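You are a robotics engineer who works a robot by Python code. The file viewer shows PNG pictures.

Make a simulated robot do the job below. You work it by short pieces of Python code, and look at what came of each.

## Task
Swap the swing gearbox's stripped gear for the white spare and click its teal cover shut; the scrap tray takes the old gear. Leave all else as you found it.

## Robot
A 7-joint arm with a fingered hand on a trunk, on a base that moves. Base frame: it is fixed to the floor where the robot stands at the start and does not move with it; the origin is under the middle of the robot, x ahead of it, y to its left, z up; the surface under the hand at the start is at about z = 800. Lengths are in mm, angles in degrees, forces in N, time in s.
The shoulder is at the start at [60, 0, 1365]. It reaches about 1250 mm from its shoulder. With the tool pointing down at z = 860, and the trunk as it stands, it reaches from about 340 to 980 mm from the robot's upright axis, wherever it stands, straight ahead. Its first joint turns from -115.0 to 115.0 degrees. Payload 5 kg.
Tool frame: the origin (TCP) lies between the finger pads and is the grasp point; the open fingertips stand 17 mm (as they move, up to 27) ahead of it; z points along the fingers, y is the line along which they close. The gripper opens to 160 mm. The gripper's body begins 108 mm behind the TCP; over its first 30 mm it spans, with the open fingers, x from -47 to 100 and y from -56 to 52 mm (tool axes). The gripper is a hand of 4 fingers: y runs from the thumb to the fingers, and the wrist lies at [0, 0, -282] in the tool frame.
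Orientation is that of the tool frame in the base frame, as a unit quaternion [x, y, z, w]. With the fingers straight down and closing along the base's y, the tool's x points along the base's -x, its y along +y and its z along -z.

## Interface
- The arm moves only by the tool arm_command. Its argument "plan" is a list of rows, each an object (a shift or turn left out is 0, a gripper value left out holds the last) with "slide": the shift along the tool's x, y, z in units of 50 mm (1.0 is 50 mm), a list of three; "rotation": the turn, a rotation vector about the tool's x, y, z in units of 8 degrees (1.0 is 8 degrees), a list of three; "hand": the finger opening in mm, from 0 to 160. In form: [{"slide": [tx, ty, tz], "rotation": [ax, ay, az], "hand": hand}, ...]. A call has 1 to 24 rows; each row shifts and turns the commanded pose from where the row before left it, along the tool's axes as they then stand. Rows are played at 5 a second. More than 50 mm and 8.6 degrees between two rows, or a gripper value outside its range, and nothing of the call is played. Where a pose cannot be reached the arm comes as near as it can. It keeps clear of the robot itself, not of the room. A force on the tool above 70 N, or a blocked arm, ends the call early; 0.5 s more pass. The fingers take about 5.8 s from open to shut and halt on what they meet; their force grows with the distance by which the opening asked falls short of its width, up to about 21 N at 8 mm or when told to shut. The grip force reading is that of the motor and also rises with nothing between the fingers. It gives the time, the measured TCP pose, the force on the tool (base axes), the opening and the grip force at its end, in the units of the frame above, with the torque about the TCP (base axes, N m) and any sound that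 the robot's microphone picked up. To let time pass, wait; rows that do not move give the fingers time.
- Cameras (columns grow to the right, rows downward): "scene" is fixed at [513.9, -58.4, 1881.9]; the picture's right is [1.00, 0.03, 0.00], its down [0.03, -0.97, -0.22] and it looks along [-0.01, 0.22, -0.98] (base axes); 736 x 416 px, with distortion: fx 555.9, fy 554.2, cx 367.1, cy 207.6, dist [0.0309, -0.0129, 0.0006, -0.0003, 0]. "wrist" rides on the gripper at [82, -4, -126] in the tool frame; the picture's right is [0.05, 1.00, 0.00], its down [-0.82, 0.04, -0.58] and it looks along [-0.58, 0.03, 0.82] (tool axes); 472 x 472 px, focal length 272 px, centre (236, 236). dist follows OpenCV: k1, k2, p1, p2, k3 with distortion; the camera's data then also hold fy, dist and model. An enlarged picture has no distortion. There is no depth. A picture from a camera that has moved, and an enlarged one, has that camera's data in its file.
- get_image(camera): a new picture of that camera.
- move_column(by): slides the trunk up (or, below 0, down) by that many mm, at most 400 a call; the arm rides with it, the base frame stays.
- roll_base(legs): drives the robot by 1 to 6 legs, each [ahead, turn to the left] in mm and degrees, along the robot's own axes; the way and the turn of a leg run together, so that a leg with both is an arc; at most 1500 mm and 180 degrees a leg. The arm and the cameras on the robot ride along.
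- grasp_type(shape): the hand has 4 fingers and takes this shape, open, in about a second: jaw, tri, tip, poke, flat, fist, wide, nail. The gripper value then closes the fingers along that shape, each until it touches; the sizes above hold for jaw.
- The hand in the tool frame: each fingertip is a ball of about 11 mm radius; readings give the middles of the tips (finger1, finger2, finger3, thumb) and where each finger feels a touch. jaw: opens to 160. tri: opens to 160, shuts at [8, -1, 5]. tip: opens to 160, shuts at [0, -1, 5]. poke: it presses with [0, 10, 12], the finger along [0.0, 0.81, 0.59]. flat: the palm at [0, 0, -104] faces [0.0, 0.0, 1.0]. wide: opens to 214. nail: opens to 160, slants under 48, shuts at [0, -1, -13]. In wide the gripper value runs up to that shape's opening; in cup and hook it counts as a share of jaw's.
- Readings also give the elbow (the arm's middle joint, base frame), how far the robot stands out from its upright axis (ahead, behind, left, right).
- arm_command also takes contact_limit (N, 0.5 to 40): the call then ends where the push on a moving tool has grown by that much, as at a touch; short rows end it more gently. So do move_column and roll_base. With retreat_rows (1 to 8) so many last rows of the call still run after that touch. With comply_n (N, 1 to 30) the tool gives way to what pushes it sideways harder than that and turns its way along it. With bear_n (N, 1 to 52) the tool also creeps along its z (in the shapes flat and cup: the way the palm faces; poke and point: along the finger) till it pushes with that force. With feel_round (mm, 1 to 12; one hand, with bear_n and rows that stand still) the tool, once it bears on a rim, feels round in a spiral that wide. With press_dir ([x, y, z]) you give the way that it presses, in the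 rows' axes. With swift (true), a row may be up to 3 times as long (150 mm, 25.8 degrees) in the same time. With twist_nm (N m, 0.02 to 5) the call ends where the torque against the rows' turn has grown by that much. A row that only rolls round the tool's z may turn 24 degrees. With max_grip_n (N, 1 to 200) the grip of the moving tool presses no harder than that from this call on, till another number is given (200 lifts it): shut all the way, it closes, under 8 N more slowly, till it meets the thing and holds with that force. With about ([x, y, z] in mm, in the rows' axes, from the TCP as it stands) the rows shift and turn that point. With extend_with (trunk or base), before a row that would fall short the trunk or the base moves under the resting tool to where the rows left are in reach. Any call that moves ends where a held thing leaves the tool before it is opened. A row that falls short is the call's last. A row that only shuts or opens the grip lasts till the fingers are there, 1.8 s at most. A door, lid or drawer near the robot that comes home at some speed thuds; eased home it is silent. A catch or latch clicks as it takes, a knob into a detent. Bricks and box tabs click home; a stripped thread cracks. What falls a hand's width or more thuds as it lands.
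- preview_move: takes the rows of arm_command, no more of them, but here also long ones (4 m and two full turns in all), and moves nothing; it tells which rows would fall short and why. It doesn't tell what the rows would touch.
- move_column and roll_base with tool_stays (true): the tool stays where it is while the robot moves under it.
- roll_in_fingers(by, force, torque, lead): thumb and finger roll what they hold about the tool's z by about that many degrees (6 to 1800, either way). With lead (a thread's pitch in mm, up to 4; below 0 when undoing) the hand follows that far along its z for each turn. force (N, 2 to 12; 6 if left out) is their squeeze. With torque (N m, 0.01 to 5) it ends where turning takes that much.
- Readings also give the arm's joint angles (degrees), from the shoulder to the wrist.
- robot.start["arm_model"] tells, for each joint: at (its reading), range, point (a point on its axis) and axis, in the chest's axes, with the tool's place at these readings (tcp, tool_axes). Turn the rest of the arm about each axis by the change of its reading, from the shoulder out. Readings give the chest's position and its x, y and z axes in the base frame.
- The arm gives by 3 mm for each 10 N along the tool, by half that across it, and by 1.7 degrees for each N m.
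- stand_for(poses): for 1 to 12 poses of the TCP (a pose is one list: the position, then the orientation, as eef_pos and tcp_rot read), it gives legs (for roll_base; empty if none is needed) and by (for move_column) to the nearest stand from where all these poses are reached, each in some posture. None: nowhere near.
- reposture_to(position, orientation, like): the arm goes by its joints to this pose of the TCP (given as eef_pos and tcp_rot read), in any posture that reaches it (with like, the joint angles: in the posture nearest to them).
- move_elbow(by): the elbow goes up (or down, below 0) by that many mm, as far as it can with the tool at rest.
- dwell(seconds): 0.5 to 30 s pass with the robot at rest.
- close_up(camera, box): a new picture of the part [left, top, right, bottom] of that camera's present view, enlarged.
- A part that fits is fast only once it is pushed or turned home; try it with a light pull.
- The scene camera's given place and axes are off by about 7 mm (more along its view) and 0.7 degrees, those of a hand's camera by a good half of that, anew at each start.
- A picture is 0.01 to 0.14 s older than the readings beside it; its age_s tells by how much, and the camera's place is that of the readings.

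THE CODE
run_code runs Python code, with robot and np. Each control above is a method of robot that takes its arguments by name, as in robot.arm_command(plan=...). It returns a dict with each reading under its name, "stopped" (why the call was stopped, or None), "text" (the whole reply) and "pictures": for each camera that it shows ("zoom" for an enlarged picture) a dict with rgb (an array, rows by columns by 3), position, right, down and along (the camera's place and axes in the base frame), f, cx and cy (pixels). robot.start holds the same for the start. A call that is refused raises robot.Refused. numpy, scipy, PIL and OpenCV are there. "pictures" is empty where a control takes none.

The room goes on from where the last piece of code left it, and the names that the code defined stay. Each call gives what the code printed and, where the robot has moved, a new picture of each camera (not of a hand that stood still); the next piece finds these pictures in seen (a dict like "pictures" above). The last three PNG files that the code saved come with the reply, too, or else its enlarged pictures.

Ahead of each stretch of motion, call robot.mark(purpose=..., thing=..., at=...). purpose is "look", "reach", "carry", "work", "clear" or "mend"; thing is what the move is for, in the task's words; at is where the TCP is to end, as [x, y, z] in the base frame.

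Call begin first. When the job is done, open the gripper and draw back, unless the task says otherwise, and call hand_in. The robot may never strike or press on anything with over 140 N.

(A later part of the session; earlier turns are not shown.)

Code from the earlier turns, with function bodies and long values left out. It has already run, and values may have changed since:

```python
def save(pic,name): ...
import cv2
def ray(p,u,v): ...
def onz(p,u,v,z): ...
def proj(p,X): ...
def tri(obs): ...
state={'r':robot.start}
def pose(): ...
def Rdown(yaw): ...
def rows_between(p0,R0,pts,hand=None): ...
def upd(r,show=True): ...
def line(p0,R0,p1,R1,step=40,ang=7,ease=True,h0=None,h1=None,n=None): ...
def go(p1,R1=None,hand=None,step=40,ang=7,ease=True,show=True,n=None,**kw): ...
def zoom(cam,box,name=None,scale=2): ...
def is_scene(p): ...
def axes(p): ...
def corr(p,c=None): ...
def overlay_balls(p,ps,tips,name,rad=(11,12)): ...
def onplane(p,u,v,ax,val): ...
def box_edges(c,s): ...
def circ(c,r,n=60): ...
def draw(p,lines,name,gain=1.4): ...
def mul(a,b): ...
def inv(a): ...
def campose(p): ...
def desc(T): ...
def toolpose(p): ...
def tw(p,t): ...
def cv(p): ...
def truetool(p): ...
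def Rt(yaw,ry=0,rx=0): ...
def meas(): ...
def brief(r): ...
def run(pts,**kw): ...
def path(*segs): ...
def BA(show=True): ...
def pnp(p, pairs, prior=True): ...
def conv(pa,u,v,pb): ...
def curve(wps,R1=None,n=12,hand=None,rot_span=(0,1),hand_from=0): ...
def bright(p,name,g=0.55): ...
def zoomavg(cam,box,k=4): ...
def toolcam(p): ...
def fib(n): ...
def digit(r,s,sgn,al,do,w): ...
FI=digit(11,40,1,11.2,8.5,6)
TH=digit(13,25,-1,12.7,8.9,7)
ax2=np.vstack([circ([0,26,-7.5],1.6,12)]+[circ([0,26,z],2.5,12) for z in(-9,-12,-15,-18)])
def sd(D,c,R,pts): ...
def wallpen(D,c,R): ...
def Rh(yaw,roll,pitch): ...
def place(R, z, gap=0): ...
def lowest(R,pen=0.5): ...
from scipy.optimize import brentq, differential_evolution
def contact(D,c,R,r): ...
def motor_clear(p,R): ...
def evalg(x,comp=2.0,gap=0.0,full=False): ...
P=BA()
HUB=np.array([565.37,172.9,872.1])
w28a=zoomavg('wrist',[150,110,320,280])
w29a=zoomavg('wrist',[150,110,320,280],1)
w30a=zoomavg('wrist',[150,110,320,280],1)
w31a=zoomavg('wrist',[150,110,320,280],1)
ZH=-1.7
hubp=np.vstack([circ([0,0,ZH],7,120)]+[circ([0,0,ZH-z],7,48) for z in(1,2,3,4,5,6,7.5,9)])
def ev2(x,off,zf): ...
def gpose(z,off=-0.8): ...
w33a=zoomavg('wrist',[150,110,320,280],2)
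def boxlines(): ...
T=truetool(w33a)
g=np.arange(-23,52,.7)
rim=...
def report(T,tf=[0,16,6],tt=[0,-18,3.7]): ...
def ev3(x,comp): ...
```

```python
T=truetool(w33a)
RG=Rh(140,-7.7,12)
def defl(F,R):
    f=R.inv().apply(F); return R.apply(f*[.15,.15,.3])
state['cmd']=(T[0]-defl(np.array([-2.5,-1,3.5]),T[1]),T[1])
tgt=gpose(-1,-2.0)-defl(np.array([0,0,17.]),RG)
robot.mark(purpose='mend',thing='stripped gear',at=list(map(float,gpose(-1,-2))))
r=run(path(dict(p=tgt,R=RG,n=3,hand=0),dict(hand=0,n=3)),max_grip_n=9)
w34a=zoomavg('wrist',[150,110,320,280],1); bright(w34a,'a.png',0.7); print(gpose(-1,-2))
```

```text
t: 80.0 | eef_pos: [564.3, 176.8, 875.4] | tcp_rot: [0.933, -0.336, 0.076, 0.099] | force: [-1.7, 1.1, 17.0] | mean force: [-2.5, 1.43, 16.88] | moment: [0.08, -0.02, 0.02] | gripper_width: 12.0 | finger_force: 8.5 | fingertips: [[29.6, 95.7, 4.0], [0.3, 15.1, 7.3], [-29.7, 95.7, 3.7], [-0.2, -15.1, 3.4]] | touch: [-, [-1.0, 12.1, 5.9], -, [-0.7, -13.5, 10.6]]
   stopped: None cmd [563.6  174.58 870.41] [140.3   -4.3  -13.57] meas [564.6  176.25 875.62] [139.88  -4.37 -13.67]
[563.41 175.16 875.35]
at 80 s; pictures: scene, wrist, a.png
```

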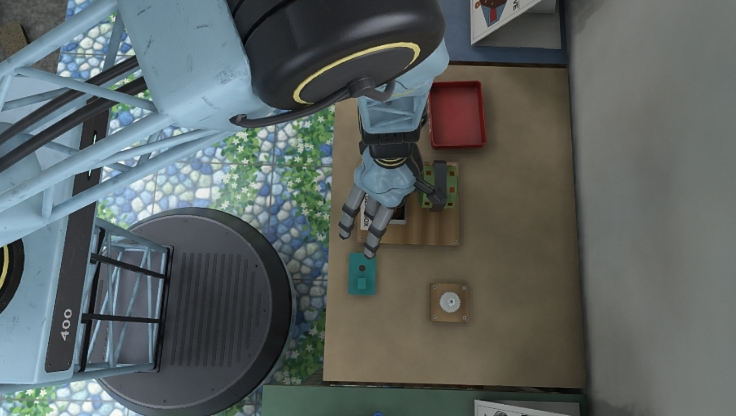

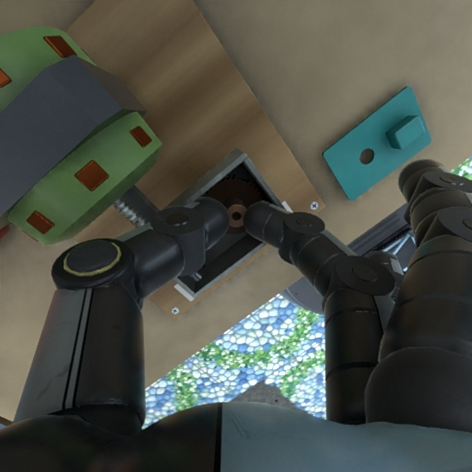

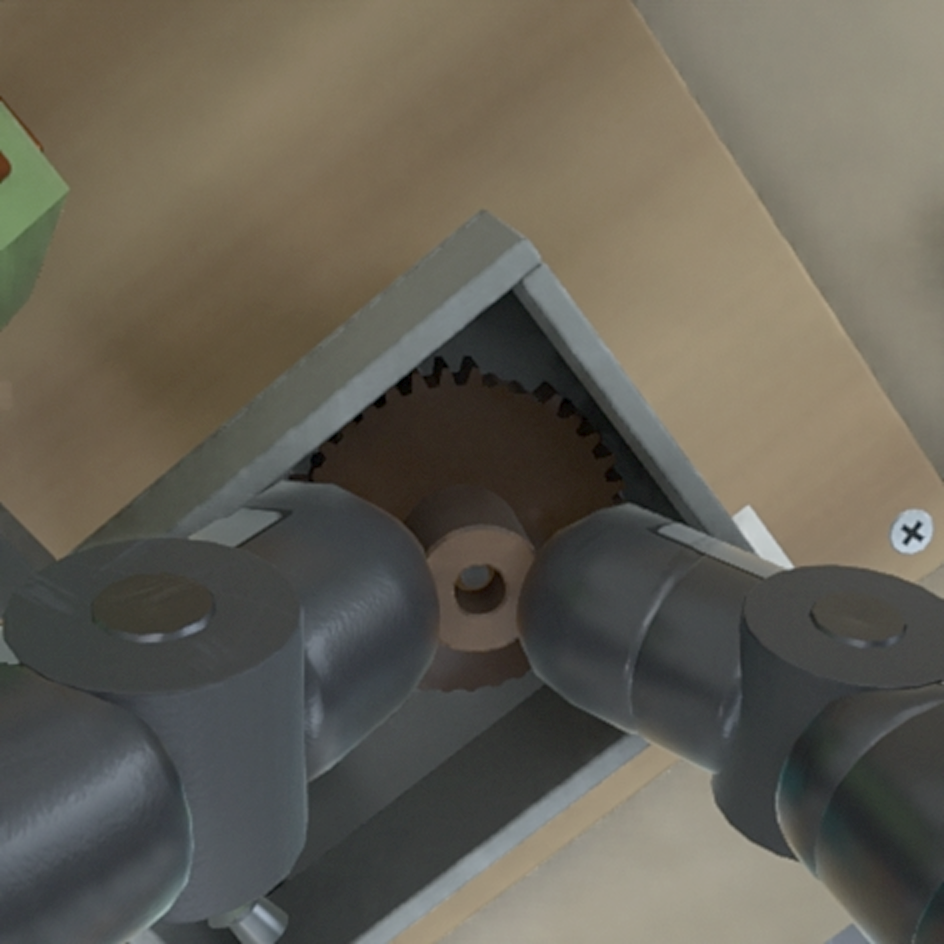

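```python
q=pnp(w34a,[(P['rim_i3'],518,282),(P['box_b3'],484,208),(P['hub'],479,589),(P['b_s4'],912,532)])
T=truetool(w34a); print(desc(T),'hub in tool',T[1].inv().apply(P['hub']-T[0]))
report(T,[0,15.4,5.8],[-0.3,-15.6,3.0])
for t in ([-1,12.1,5.9],[-.7,-13.5,10.6]): print(T[0]+T[1].apply(t)-HUB)
```

```text
pnp [ 0.47  0.81 -0.06 -0.03 -0.05 -0.05] [ 1.26 -1.01 -1.92  0.11  1.3   1.47 -1.   -0.26]
(array([564.1 , 175.98, 876.29]), array([139.9 ,  -4.42, -13.58])) hub in tool [1.63 0.75 6.47]
centre [-10.71  -9.91   0.59]
    11 -x 0.14 [-0.88  0.07 -0.47] [-23.4 -13.9  -0. ]
    11 -y 0.18 [ 0.07 -0.96 -0.27] [-12.5 -22.3  -0. ]
    11 hub -3.01 [ 0.69  0.67 -0.26] [-5.05 -4.85 -1.7 ]
centre [ 8.76 14.34 -0.83]
    13 +x 0.39 [ 0.98 -0.06 -0.2 ] [22.7 16.9  0. ]
    13 ax2 1.7 [-0.52  0.72 -0.45] [ 0.66 24.54 -7.5 ]
    13 hub -3.13 [-0.62 -0.78 -0.09] [ 3.45  6.09 -1.7 ]
[-9.34 -6.83 -0.15]
[ 7.69 11.22 -8.  ]
at 80 s; pictures: none, as the robot has not moved
```

```python
robot.mark(purpose='work',thing='stripped gear',at=[564,175.7,884])
base=T[0].copy()
d=defl(np.array([-2.5,1.4,17.]),RG); print(d)
r=run(path(dict(d=d+[0.3,0,0],n=2),dict(d=[0,0,8],n=5)),max_grip_n=6)
w35a=zoomavg('wrist',[150,110,320,280],1); bright(w35a,'a.png',0.7)
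```

```text
[-0.57  0.81  5.02]
t: 81.9 | eef_pos: [564.6, 175.9, 884.7] | tcp_rot: [0.933, -0.336, 0.076, 0.1] | force: [-1.0, -0.1, 0.2] | moment: [0.02, 0.01, 0.0] | gripper_width: 8.8 | finger_force: 4.3 | fingertips: [[30.0, 100.8, 1.0], [0.3, 15.1, 7.3], [-29.7, 101.3, 2.3], [-0.1, -15.9, 3.9]] | touch: [-, [1.3, 7.0, 10.0], -, [1.8, -5.2, 7.9]]
   stopped: None cmd [563.33 175.39 883.43] [140.3   -4.3  -13.57] meas [564.18 175.73 883.75] [139.86  -4.24 -13.77]
at 82 s; pictures: scene, wrist, a.png
```

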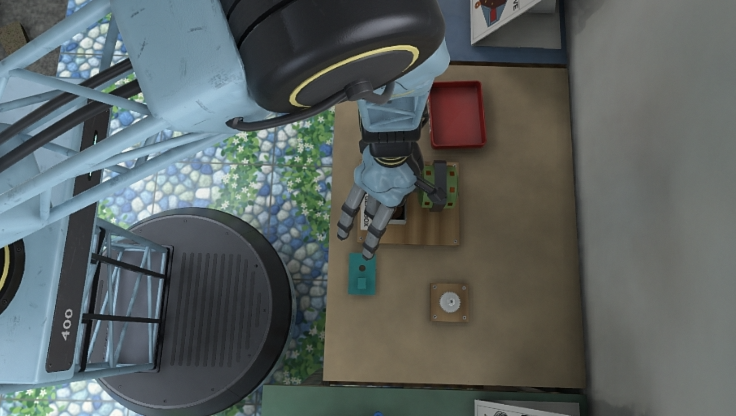

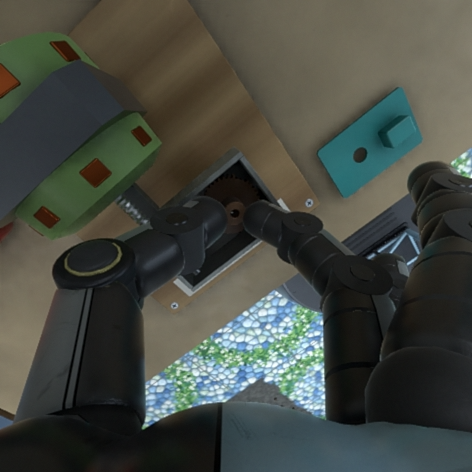

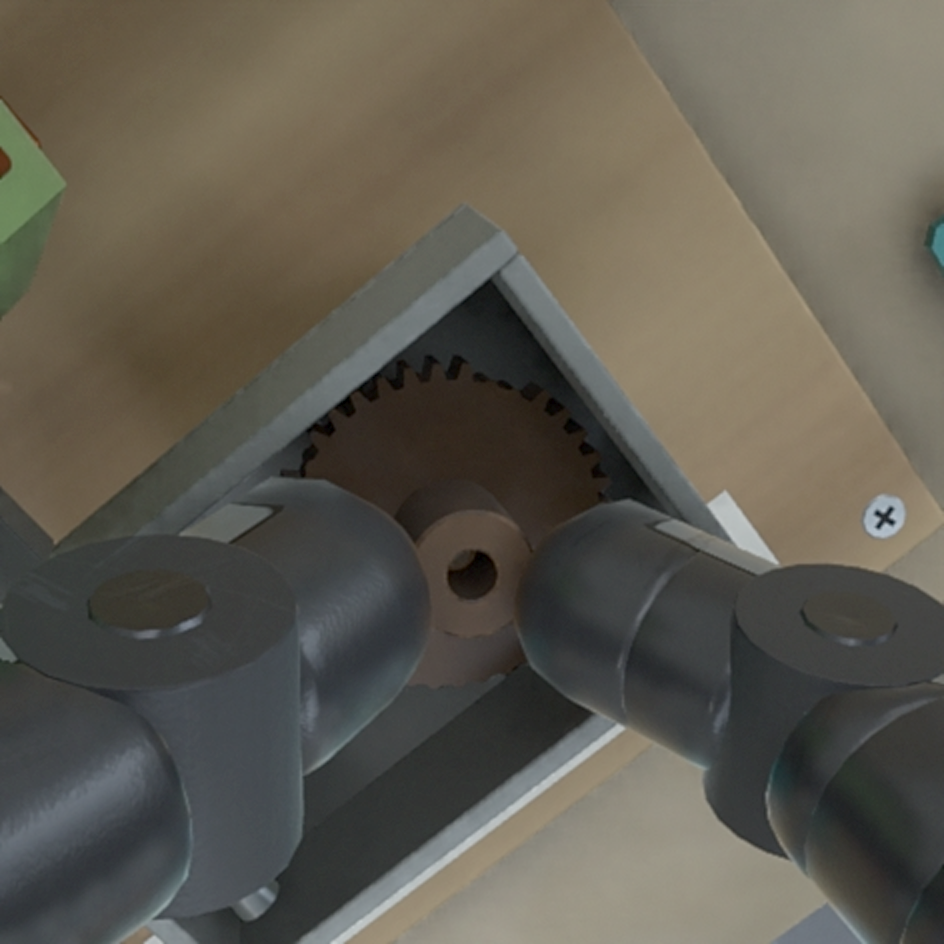

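```python
def shift(pa,pb,box):
    l,t,r_,b=box; A=cv2.cvtColor(pa['rgb'],cv2.COLOR_RGB2GRAY).astype(np.float32);B=cv2.cvtColor(pb['rgb'],cv2.COLOR_RGB2GRAY).astype(np.float32)
    m=cv2.matchTemplate(B[t-25:b+25,l-25:r_+25],A[t:b,l:r_],cv2.TM_CCOEFF_NORMED); m=cv2.resize(m,None,fx=10,fy=10,interpolation=cv2.INTER_CUBIC)
    _,v,_,loc=cv2.minMaxLoc(m); return round((loc[0]-4.5)/10-25,1),round((loc[1]-4.5)/10-25,1),round(v,2)
w35b=zoomavg('wrist',[150,110,320,280],1); print(shift(w35a,w35b,(435,505,512,640)))
r=robot.dwell(seconds=0.5); state['r']=r; brief(r)
w36a=zoomavg('wrist',[150,110,320,280],1); bright(w36a,'a.png',0.7); print(shift(w35a,w36a,(435,505,512,640)))
q=pnp(w36a,[(P['rim_i3'],497,271),(P['box_b3'],465,203),(P['b_s4'],884,516.5)])
T=truetool(w36a); print(desc(T))
```

```text
(-0.1, -0.1, 1.0)
t: 82.4 | eef_pos: [564.6, 176.0, 884.6] | tcp_rot: [0.933, -0.336, 0.076, 0.1] | force: [-1.0, 0.1, -0.3] | mean force: [-0.63, -0.32, -0.08] | moment: [0.0, -0.02, 0.01] | gripper_width: 8.1 | finger_force: 3.7 | fingertips: [[29.6, 102.7, -0.1], [0.3, 15.1, 7.3], [-30.0, 103.4, 0.1], [-0.1, -15.9, 3.9]] | touch: [-, [0.6, 7.4, 10.1], -, [2.1, -6.2, 7.6]]
(1.6, -0.2, 0.99)
pnp [ 0.54  0.08 -0.54 -0.01  0.02  0.01] [ 0.97  0.4  -1.23 -0.86  0.45  0.58]
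(array([563.64, 175.26, 883.31]), array([139.88,  -4.19, -13.76]))
at 82 s; pictures: scene, wrist, a.png
```

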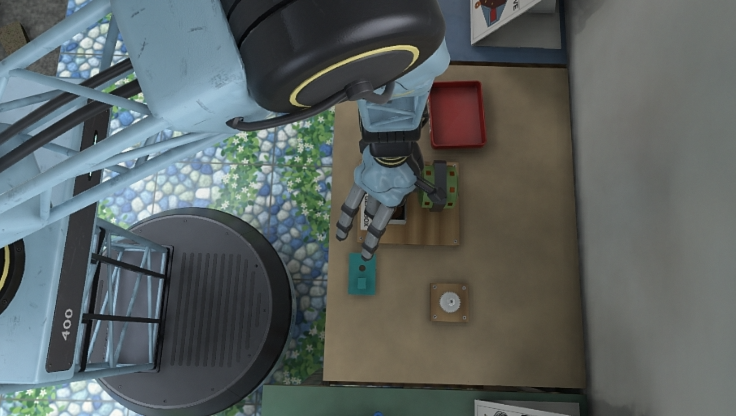

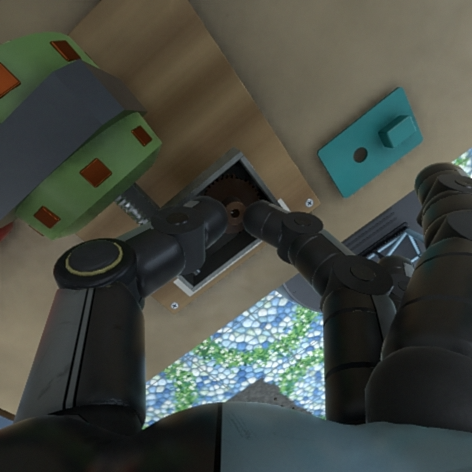

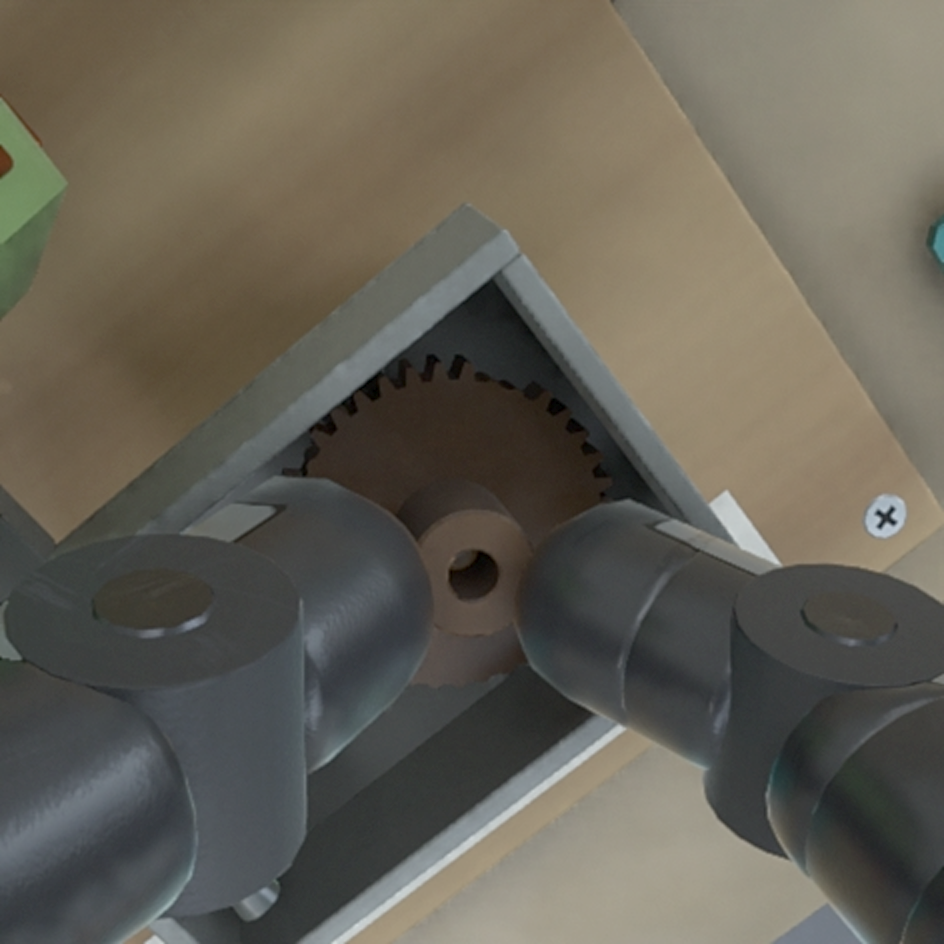

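```python
robot.mark(purpose='work',thing='stripped gear',at=[563.3,175.2,905.5])
r=run(path(dict(d=[-0.25,-0.1,4],n=1),dict(d=[0,0,18],n=3)))
w37a=zoom('wrist',[150,110,320,280]); bright(w37a,'a.png',0.7); print(shift(w36a,w37a,(435,505,512,640)))
```

```text
t: 83.6 | eef_pos: [562.9, 177.0, 903.1] | tcp_rot: [0.933, -0.336, 0.076, 0.1] | force: [0.1, -0.6, -0.1] | moment: [-0.04, 0.04, 0.05] | gripper_width: 3.4 | finger_force: 0.1 | fingertips: [[29.9, 116.4, -9.3], [-0.1, 11.2, 5.1], [-30.1, 118.0, -8.7], [-0.1, -13.0, 2.5]] | stopped in row 4: the held thing left the tool; the commanded pose is now the measured one
   stopped: stopped in row 4: the held thing left the tool; the commanded pose is now the measured one cmd [562.82 176.95 903.68] [139.87  -4.27 -13.78] meas [562.82 176.95 903.68] [139.87  -4.27 -13.78]
(-3.1, 8.5, 0.38)
at 84 s; pictures: scene, wrist, a.png
```

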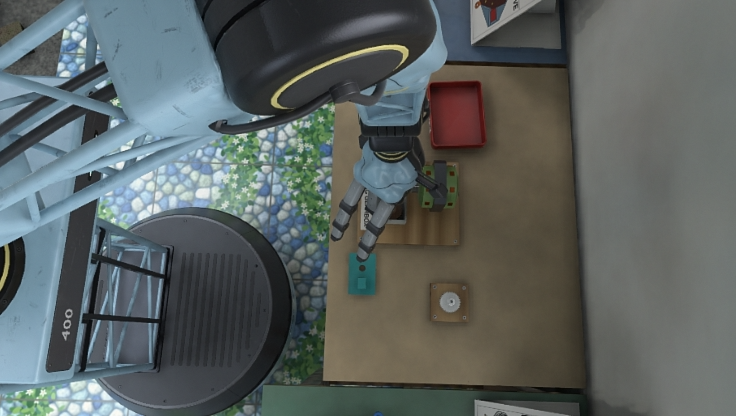

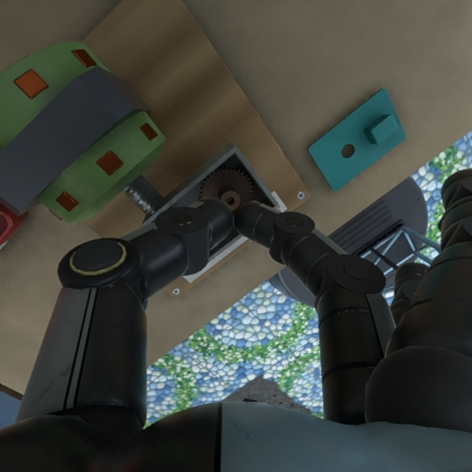

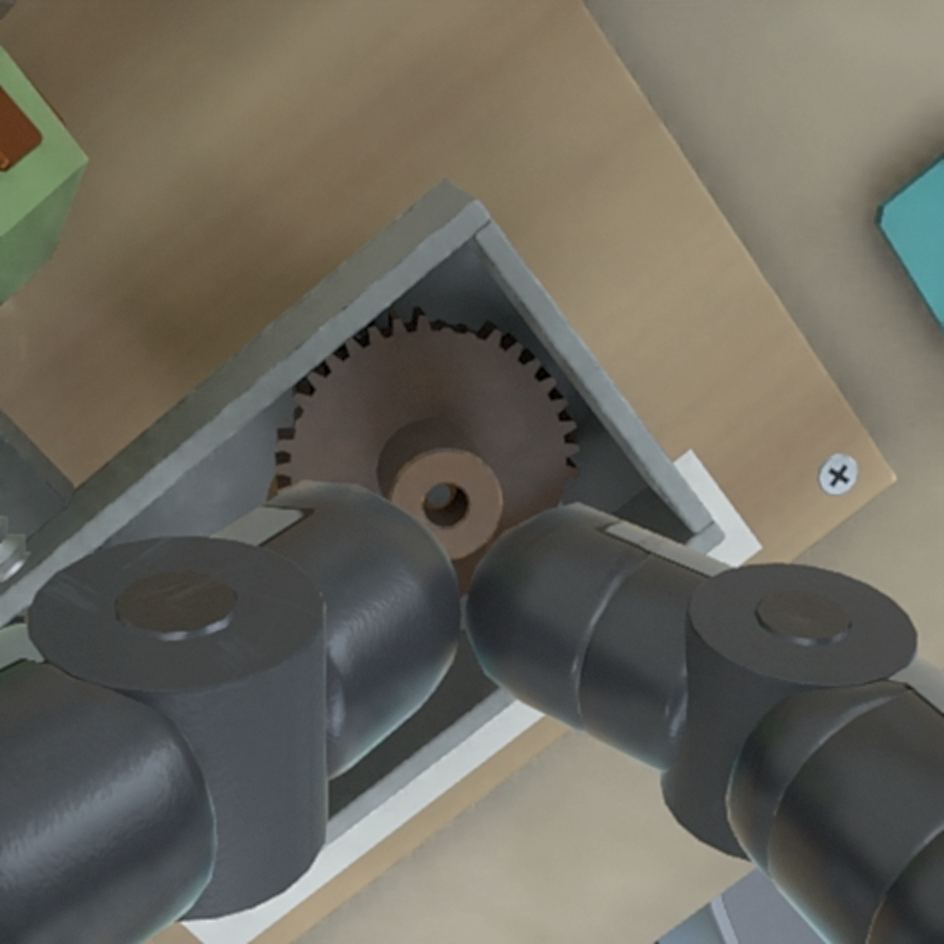

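```python
q=pnp(w37a,[(P['rim_i3'],476,235),(P['box_b3'],446,179),(P['hub'],445,504),(P['b_s4'],838,474),(P['rim_i4'],697,531)])
T=truetool(w37a); print(desc(T))
q=pnp(w29a,[(P['rim_i3'],533,279),(P['box_b3'],504,168),(P['hub'],475,572),(P['b_s4'],916,485)]); print(desc(truetool(w29a)))
q=pnp(w30a,[(P['rim_i3'],517,253),(P['box_b3'],492,150),(P['b_s4'],894,461)]); print(desc(truetool(w30a)))
for p in (w31a,w34a,w36a): print(desc(truetool(p)))
z=zoomavg('wrist',[200,170,260,230],6); bright(z,'a.png',0.5)
```

```text
pnp [-0.1  -0.16 -1.22  0.03  0.04  0.02] [-1.31 -0.05  0.72 -1.59 -0.11  0.23  0.71  0.08  0.28  1.24]
(array([563.41, 176.58, 905.26]), array([139.87,  -4.25, -13.82]))
pnp [ 0.21  0.79 -1.02 -0.05  0.    0.  ] [ 0.83 -1.25 -0.84 -0.3  -0.15  1.72  0.18  0.39]
(array([563.22, 175.71, 877.91]), array([143.24,   0.71,  -7.42]))
pnp [-0.12 -0.49 -0.32 -0.04 -0.04  0.02] [ 1.25 -1.26 -1.23  0.31 -0.33  1.28]
(array([563.19, 175.54, 887.  ]), array([143.19,   0.65,  -7.49]))
(array([563.01, 176.13, 912.98]), array([143.25,   0.55,  -7.48]))
(array([564.1 , 175.98, 876.29]), array([139.9 ,  -4.42, -13.58]))
(array([563.64, 175.26, 883.31]), array([139.88,  -4.19, -13.76]))
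at 84 s; pictures: a.png
```

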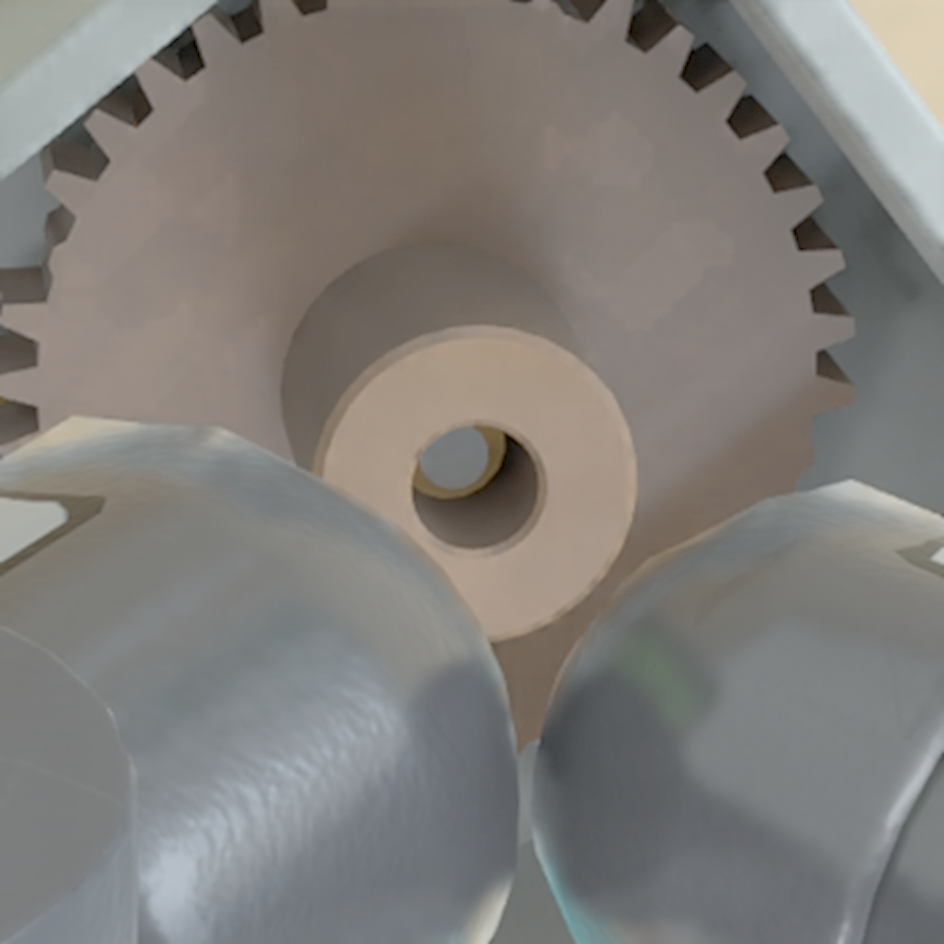

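```python
T=truetool(w34a); c=T[0]+T[1].apply([-0.3,-15.6,3.0])-HUB; zd=(T[1].apply(TH[1])+c)[:,2].min(); print('nail depth at touch',zd)
def ev4(x,comp):
    o=evalg(x,comp=comp+.05,gap=-comp,full=True)
    if len(o)==1: return 99
    cs=o[4]; wf=max(0,cs[0][2]-ZH)/(11-comp); wt=max(0,cs[1][2]-ZH)/(13-comp)
    low=(Rh(*x[:3]).apply(TH[1])+cs[1])[:,2].min()
    return (wf+wt)+abs(x[3])/12+0.02*x[4]+max(0,-min(o[1]))+0.2*max(0,4-o[3])+max(0,zd-low)
for comp in (3.0,3.6,4.2):
    s=differential_evolution(ev4,[(134,152),(-16,4),(-8,20),(-3.2,1),(-4,2)],args=(comp,),popsize=8,maxiter=35,seed=3,polish=False)
    x=s.x; print(comp,x,round(s.fun,2),*[np.ravel(v) for v in evalg(x,comp=comp+.05,gap=-comp,full=True)][:5])
```

```text
nail depth at touch -17.44318233808693
3.0 [141.88  -7.63   0.04  -3.04  -0.67] 0.48 [18.2  9.4] [0.03 0.12] [14.4 14.3 16.7 16.6] [5.4] [-11.3  -9.5   0.2   7.9  15.   -1.8]
3.6 [140.86  -6.75   0.6   -2.63  -1.  ] 0.38 [ 9.6 16.6] [-0.01  0.02] [14.  13.9 16.1 16.1] [5.3] [-10.9  -9.2  -0.4   8.1  14.2  -1.8]
4.2 [139.59  -5.49   2.8   -2.11  -1.15] 0.28 [9.5 7.6] [-0.   -0.01] [13.5 13.4 15.6 15.5] [6.3] [-10.3  -9.   -1.    8.5  13.3  -1.6]
at 84 s; pictures: none, as the robot has not moved
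```

```python
T=truetool(w37a); state['cmd']=(T[0].copy(),T[1])
RG=Rh(141.2,-7.0,1.5)
robot.mark(purpose='mend',thing='stripped gear',at=list(map(float,gpose(-0.8,-2.6))))
r=run(path(dict(p=gpose(14,-2.6),R=RG,n=4,hand=12),dict(p=gpose(5,-2.6),n=3)))
w38a=zoomavg('wrist',[150,110,320,280],2); bright(w38a,'a.png',0.7); print(gpose(5,-2.6))
```

```text
t: 85.5 | eef_pos: [564.6, 176.5, 881.5] | tcp_rot: [0.941, -0.332, -0.007, 0.061] | force: [0.2, -0.3, -0.3] | moment: [0.04, 0.02, -0.02] | gripper_width: 11.7 | finger_force: 0.0 | fingertips: [[30.6, 124.4, -15.4], [-0.6, 15.9, 5.9], [-30.3, 123.7, -15.6], [0.1, -19.3, 4.3]]
   stopped: None cmd [563.55 174.98 881.81] [141.47   3.21  -6.4 ] meas [563.91 175.56 880.79] [141.3    3.06  -6.34]
[563.55 174.98 881.81]
at 85 s; pictures: scene, wrist, a.png
```

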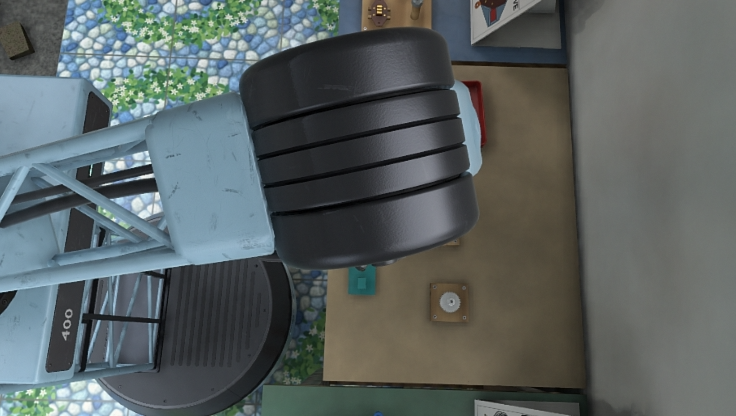

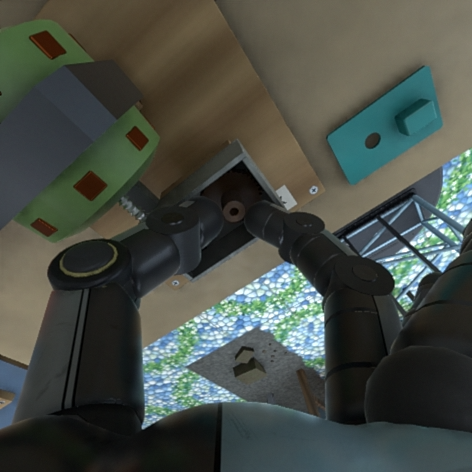

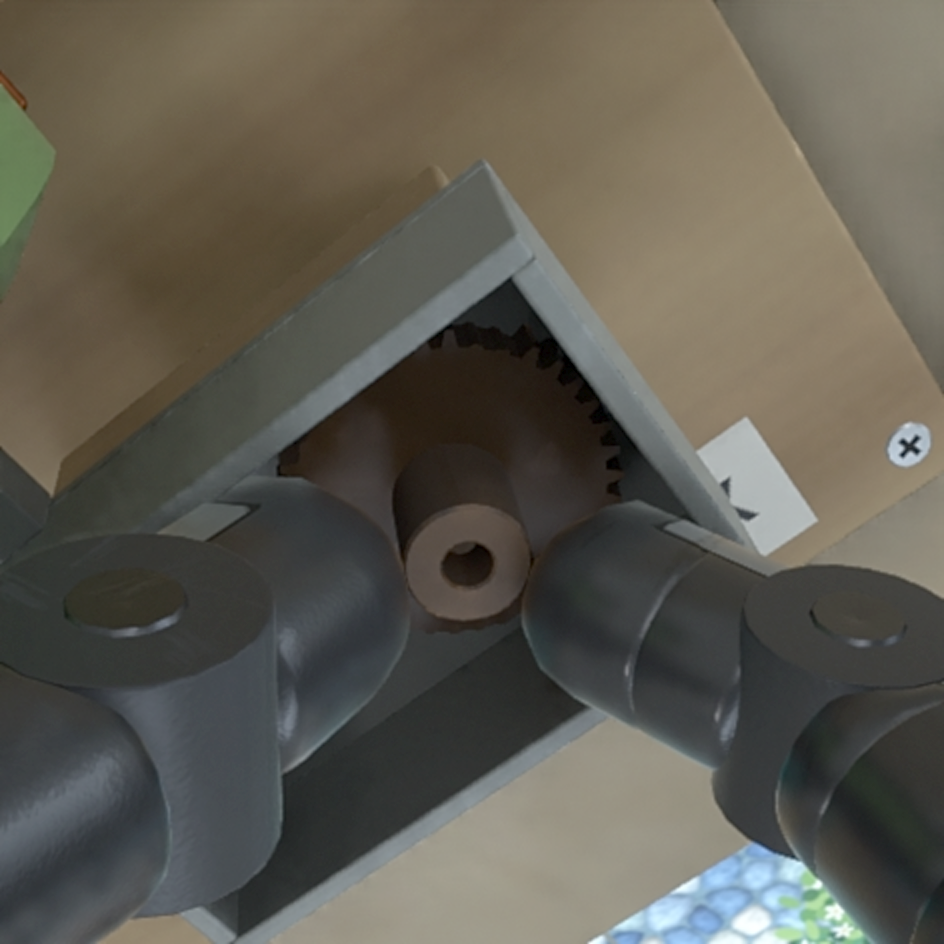

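```python
q=pnp(w38a,[(P['rim_i3'],511,277),(P['box_b3'],483,157),(P['hub'],466,563),(P['b_s4'],909,445)])
T=truetool(w38a); print(desc(T),'hub in tool',T[1].inv().apply(P['hub']-T[0]))
state['cmd']=(T[0].copy(),RG)
tgt=gpose(-0.9,-2.6)-defl(np.array([0,0,13.]),RG)
r=run(path(dict(p=gpose(1,-2.6),n=1),dict(p=tgt,n=2),dict(hand=0,n=3)),max_grip_n=14)
w39a=zoomavg('wrist',[150,110,320,280],1); bright(w39a,'a.png',0.7); print(gpose(-.9,-2.6))
```

```text
pnp [-0.3   0.35 -0.89 -0.01 -0.01 -0.03] [ 0.96 -1.   -1.37 -0.   -0.16  1.42  0.46 -0.21]
(array([563.63, 174.87, 880.98]), array([141.31,   3.04,  -6.32])) hub in tool [ 2.3  -0.81 10.57]
t: 87.4 | eef_pos: [562.8, 175.9, 875.2] | tcp_rot: [0.942, -0.331, -0.006, 0.062] | force: [-0.8, -0.4, 9.0] | mean force: [-0.44, 0.34, 8.4] | moment: [-0.03, 0.06, 0.1] | gripper_width: 13.1 | finger_force: 14.3 | fingertips: [[29.8, 100.9, 1.9], [0.0, 13.5, 4.6], [-29.9, 99.7, 2.1], [-0.4, -16.8, 3.0]] | touch: [-, [0.1, 12.5, 5.6], -, [3.5, -7.1, 3.9]]
   stopped: None cmd [563.44 174.76 872.04] [141.47   3.21  -6.4 ] meas [562.91 175.73 874.93] [141.47   2.99  -6.46]
[563.55 174.98 875.91]
at 87 s; pictures: scene, wrist, a.png
```

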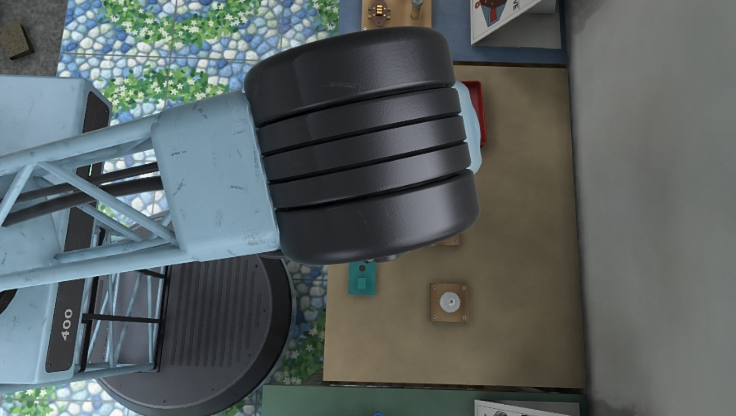

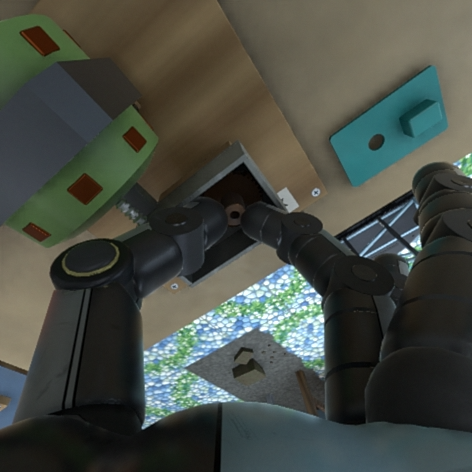

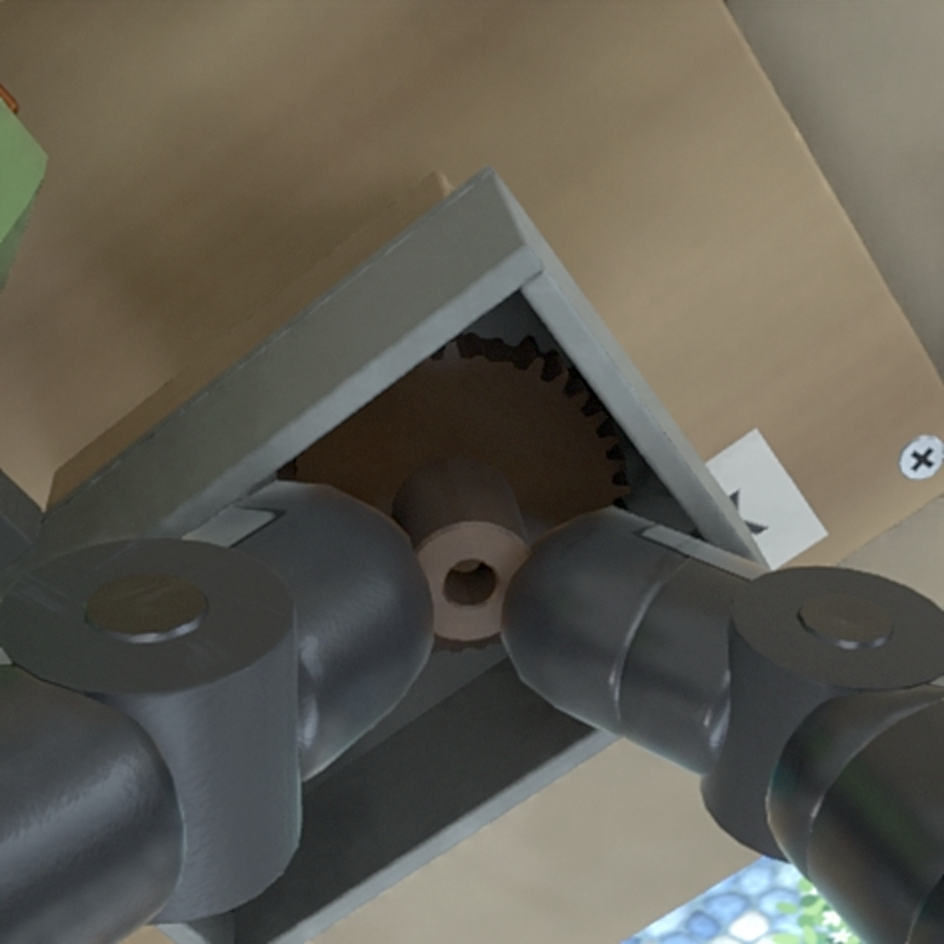

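```python
q=pnp(w39a,[(P['rim_i3'],520,289),(P['box_b3'],490,166),(P['hub'],469,582),(P['b_s4'],922,458)])
T=truetool(w39a); print(desc(T),'hub in tool',T[1].inv().apply(P['hub']-T[0])); report(T,[0,13.7,5],[-.4,-16.5,3])
robot.mark(purpose='work',thing='stripped gear',at=[563.4,175,903])
r=run(path(dict(d=[0,0.2,2.5],n=2),dict(d=[0,0,5],n=5)))
w40a=zoom('wrist',[150,110,320,280]); bright(w40a,'a.png',0.7); print(shift(w39a,w40a,(438,515,500,635)))
```

```text
pnp [ 0.47  0.29 -1.01 -0.01 -0.02 -0.05] [ 0.45 -0.69 -1.82 -1.34  1.88  1.98 -0.59  0.34]
(array([563.08, 175.16, 875.72]), array([141.52,   2.96,  -6.4 ])) hub in tool [ 3.05 -0.3   5.36]
centre [-11.06  -8.91   0.29]
    11 -x 0.18 [-0.92 -0.05 -0.39] [-23.4 -13.2  -0. ]
    11 -y 0.57 [ 0.04 -0.92 -0.4 ] [-13.9 -22.3  -0. ]
    11 hub -3.48 [ 0.73  0.6  -0.33] [-5.53 -4.29 -1.7 ]
centre [ 7.5  14.95 -1.34]
    13 +x 0.89 [ 0.93  0.07 -0.37] [22.7 19.   0. ]
    13 ax2 0.17 [-0.6   0.67 -0.44] [ 1.04 23.73 -9.  ]
    13 hub -3.23 [-0.53 -0.85 -0.01] [ 3.12  6.27 -1.7 ]
t: 89.3 | eef_pos: [562.3, 176.2, 879.7] | tcp_rot: [0.941, -0.332, -0.007, 0.061] | force: [0.0, 0.6, -0.2] | moment: [0.0, -0.03, 0.03] | gripper_width: 10.7 | finger_force: 6.4 | fingertips: [[29.4, 93.2, 5.1], [0.4, 14.3, 5.5], [-30.2, 94.1, 5.3], [-0.5, -17.2, 4.1]] | touch: [-, [2.9, 7.4, 8.2], -, [4.2, -7.6, 6.7]]
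   stopped: None cmd [563.44 174.96 879.54] [141.47   3.21  -6.4 ] meas [562.41 175.76 879.33] [141.34   3.07  -6.38]
(-1.6, -13.2, 0.97)
at 89 s; pictures: scene, wrist, a.png
```

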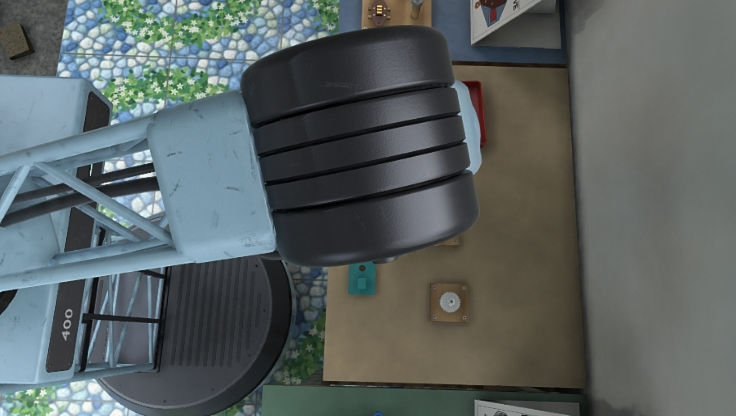

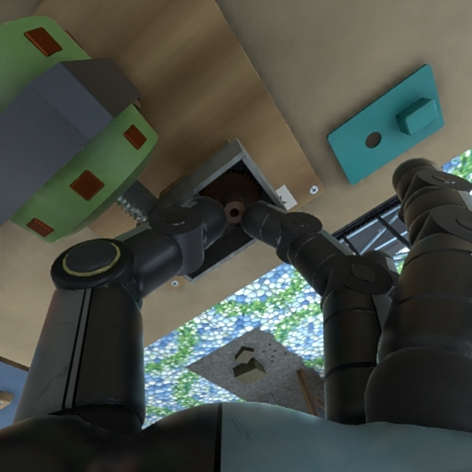

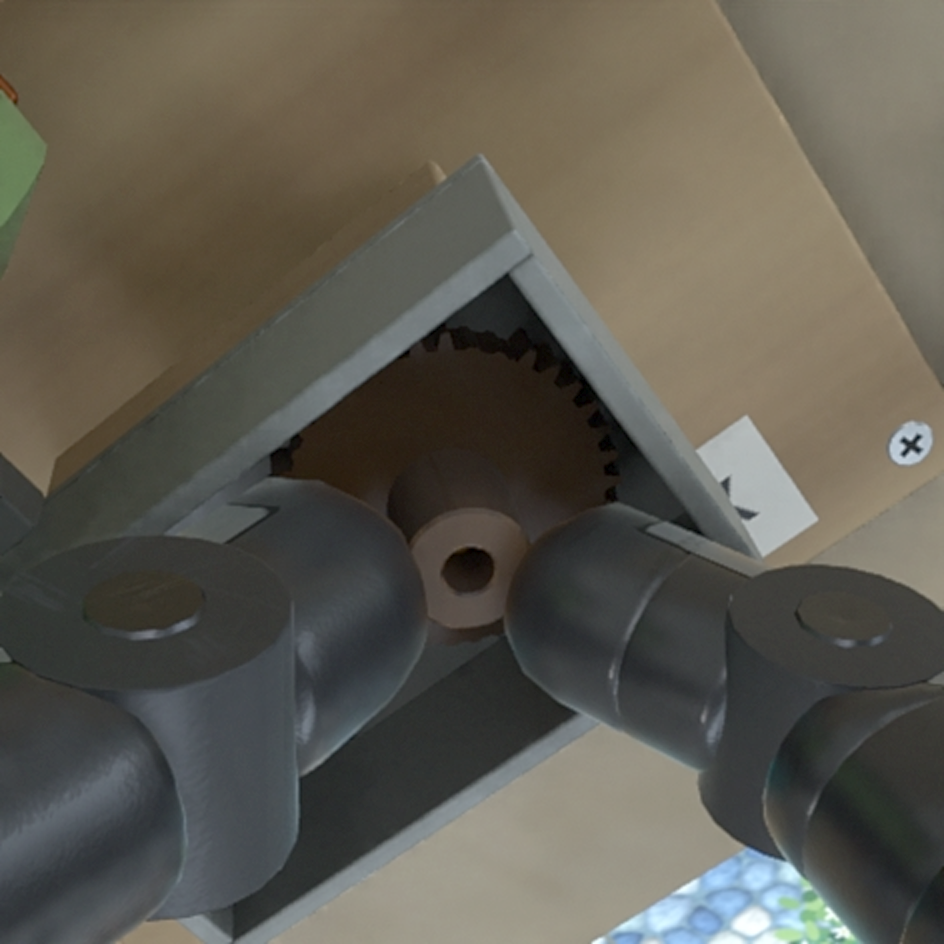

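```python
r=run(path(dict(d=[0,0,4],n=4)))
w41a=zoom('wrist',[150,110,320,280]); bright(w41a,'a.png',0.7); s=shift(w40a,w41a,(438,505,500,625)); print(s)
if not r['stopped'] and abs(s[1])<3:
    r=run(path(dict(d=[0,0,5],n=5)))
    w42a=zoom('wrist',[150,110,320,280]); bright(w42a,'b.png',0.7); s=shift(w40a,w42a,(438,505,500,625)); print(s)
```

```text
t: 90.3 | eef_pos: [563.3, 176.8, 883.3] | tcp_rot: [0.941, -0.332, -0.007, 0.061] | force: [-0.6, -0.7, -0.8] | moment: [-0.02, 0.02, 0.02] | gripper_width: 10.8 | finger_force: 5.7 | fingertips: [[29.3, 93.7, 3.9], [0.4, 14.3, 5.5], [-30.2, 94.1, 5.3], [0.4, -17.4, 1.8]] | touch: [-, [3.0, 7.4, 7.7], -, [4.5, -7.6, 6.3]]
   stopped: None cmd [563.44 174.96 883.54] [141.47   3.21  -6.4 ] meas [563.36 176.45 883.16] [141.24   3.06  -6.37]
(0.6, -0.4, 0.98)
t: 91.6 | eef_pos: [564.7, 176.3, 888.5] | tcp_rot: [0.941, -0.332, -0.007, 0.061] | force: [-0.9, -1.0, 0.3] | moment: [-0.01, -0.01, 0.0] | gripper_width: 10.8 | finger_force: 6.0 | fingertips: [[29.3, 93.7, 3.9], [0.4, 14.3, 5.5], [-30.2, 94.1, 5.3], [0.4, -17.4, 1.8]] | touch: [-, [2.4, 6.8, 8.0], -, [4.1, -6.6, 6.3]]
   stopped: None cmd [563.44 174.96 888.54] [141.47   3.21  -6.4 ] meas [564.1  175.73 888.7 ] [141.31   3.08  -6.37]
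(0.4, -0.8, 0.97)
at 92 s; pictures: scene, wrist, a.png, b.png
```

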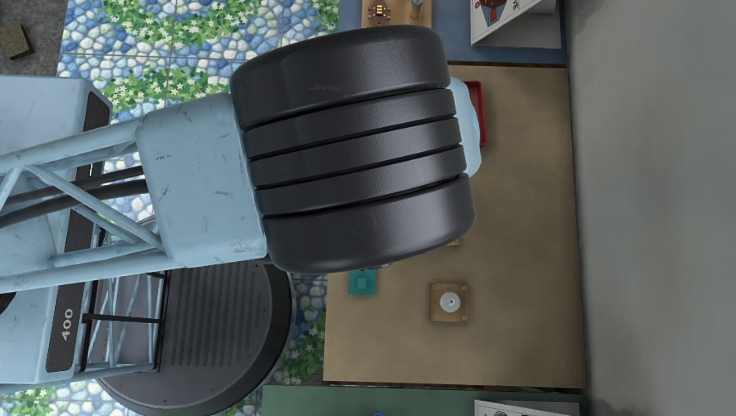

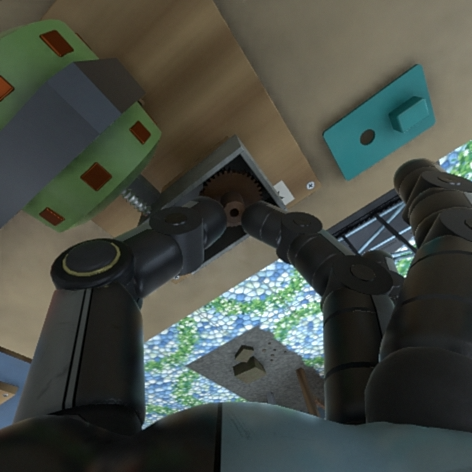

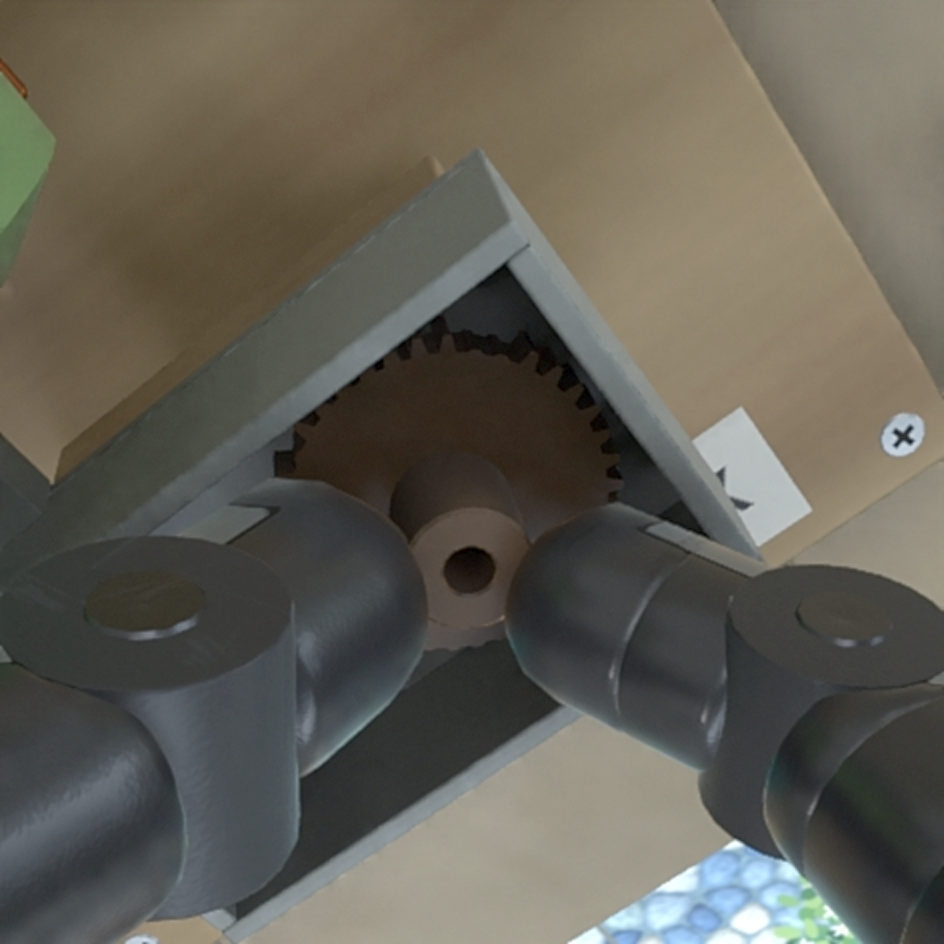

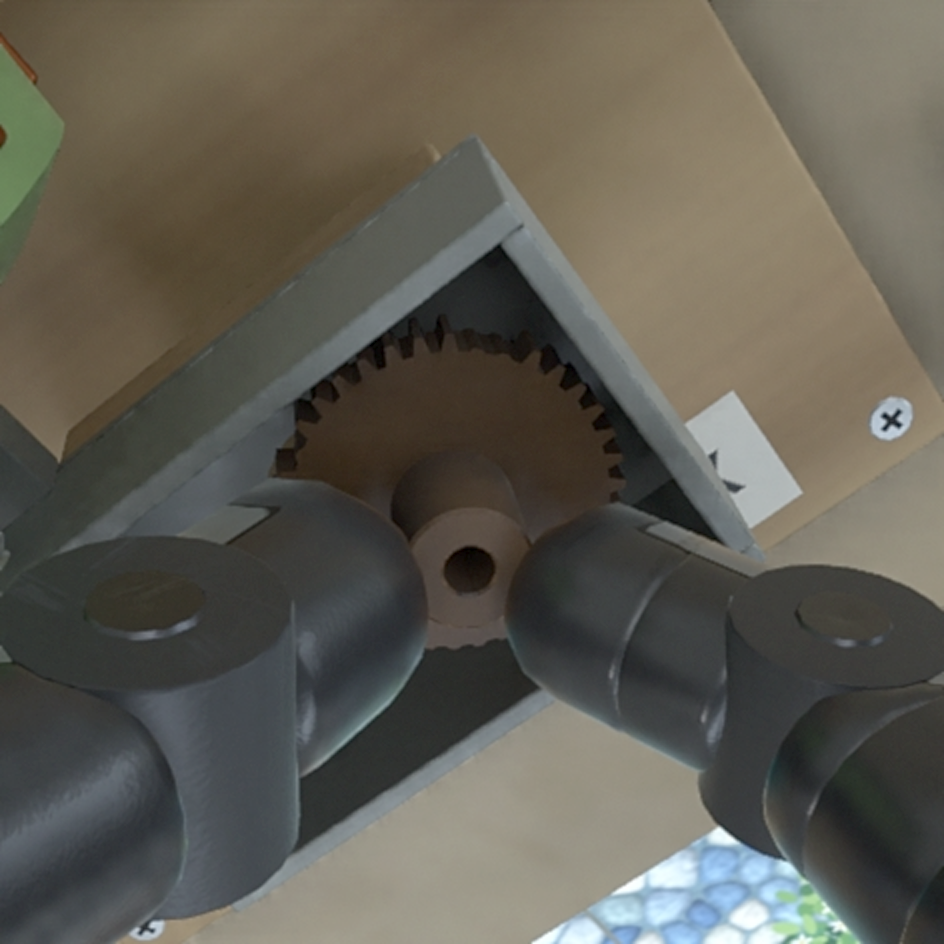

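```python
r=run(path(dict(d=[-0.2,-0.2,2],n=2),dict(d=[0,0,6],n=6)))
w43a=zoom('wrist',[150,110,320,280]); bright(w43a,'a.png',0.7); s=shift(w40a,w43a,(438,505,500,625)); print(s)
if not r['stopped'] and abs(s[1])<3:
    r=run(path(dict(d=[0,0,9],n=5)))
    w44a=zoom('wrist',[150,110,320,280]); bright(w44a,'b.png',0.7); s=shift(w40a,w44a,(438,505,500,625)); print(s)
```

```text
t: 93.7 | eef_pos: [562.9, 176.1, 896.9] | tcp_rot: [0.941, -0.332, -0.007, 0.061] | force: [-1.1, -0.7, 1.5] | moment: [-0.03, 0.01, -0.03] | gripper_width: 7.3 | finger_force: 4.9 | fingertips: [[30.0, 95.3, 4.8], [-0.2, 12.5, 6.1], [-30.0, 95.0, 4.9], [-0.4, -14.0, 2.7]] | touch: [-, [2.2, 5.3, 9.9], -, [3.2, -4.9, 7.3]]
   stopped: None cmd [563.24 174.76 896.54] [141.47   3.21  -6.4 ] meas [562.45 176.05 896.84] [141.33   3.06  -6.33]
(12.5, -25.4, 0.35)
at 94 s; pictures: scene, wrist, a.png
```

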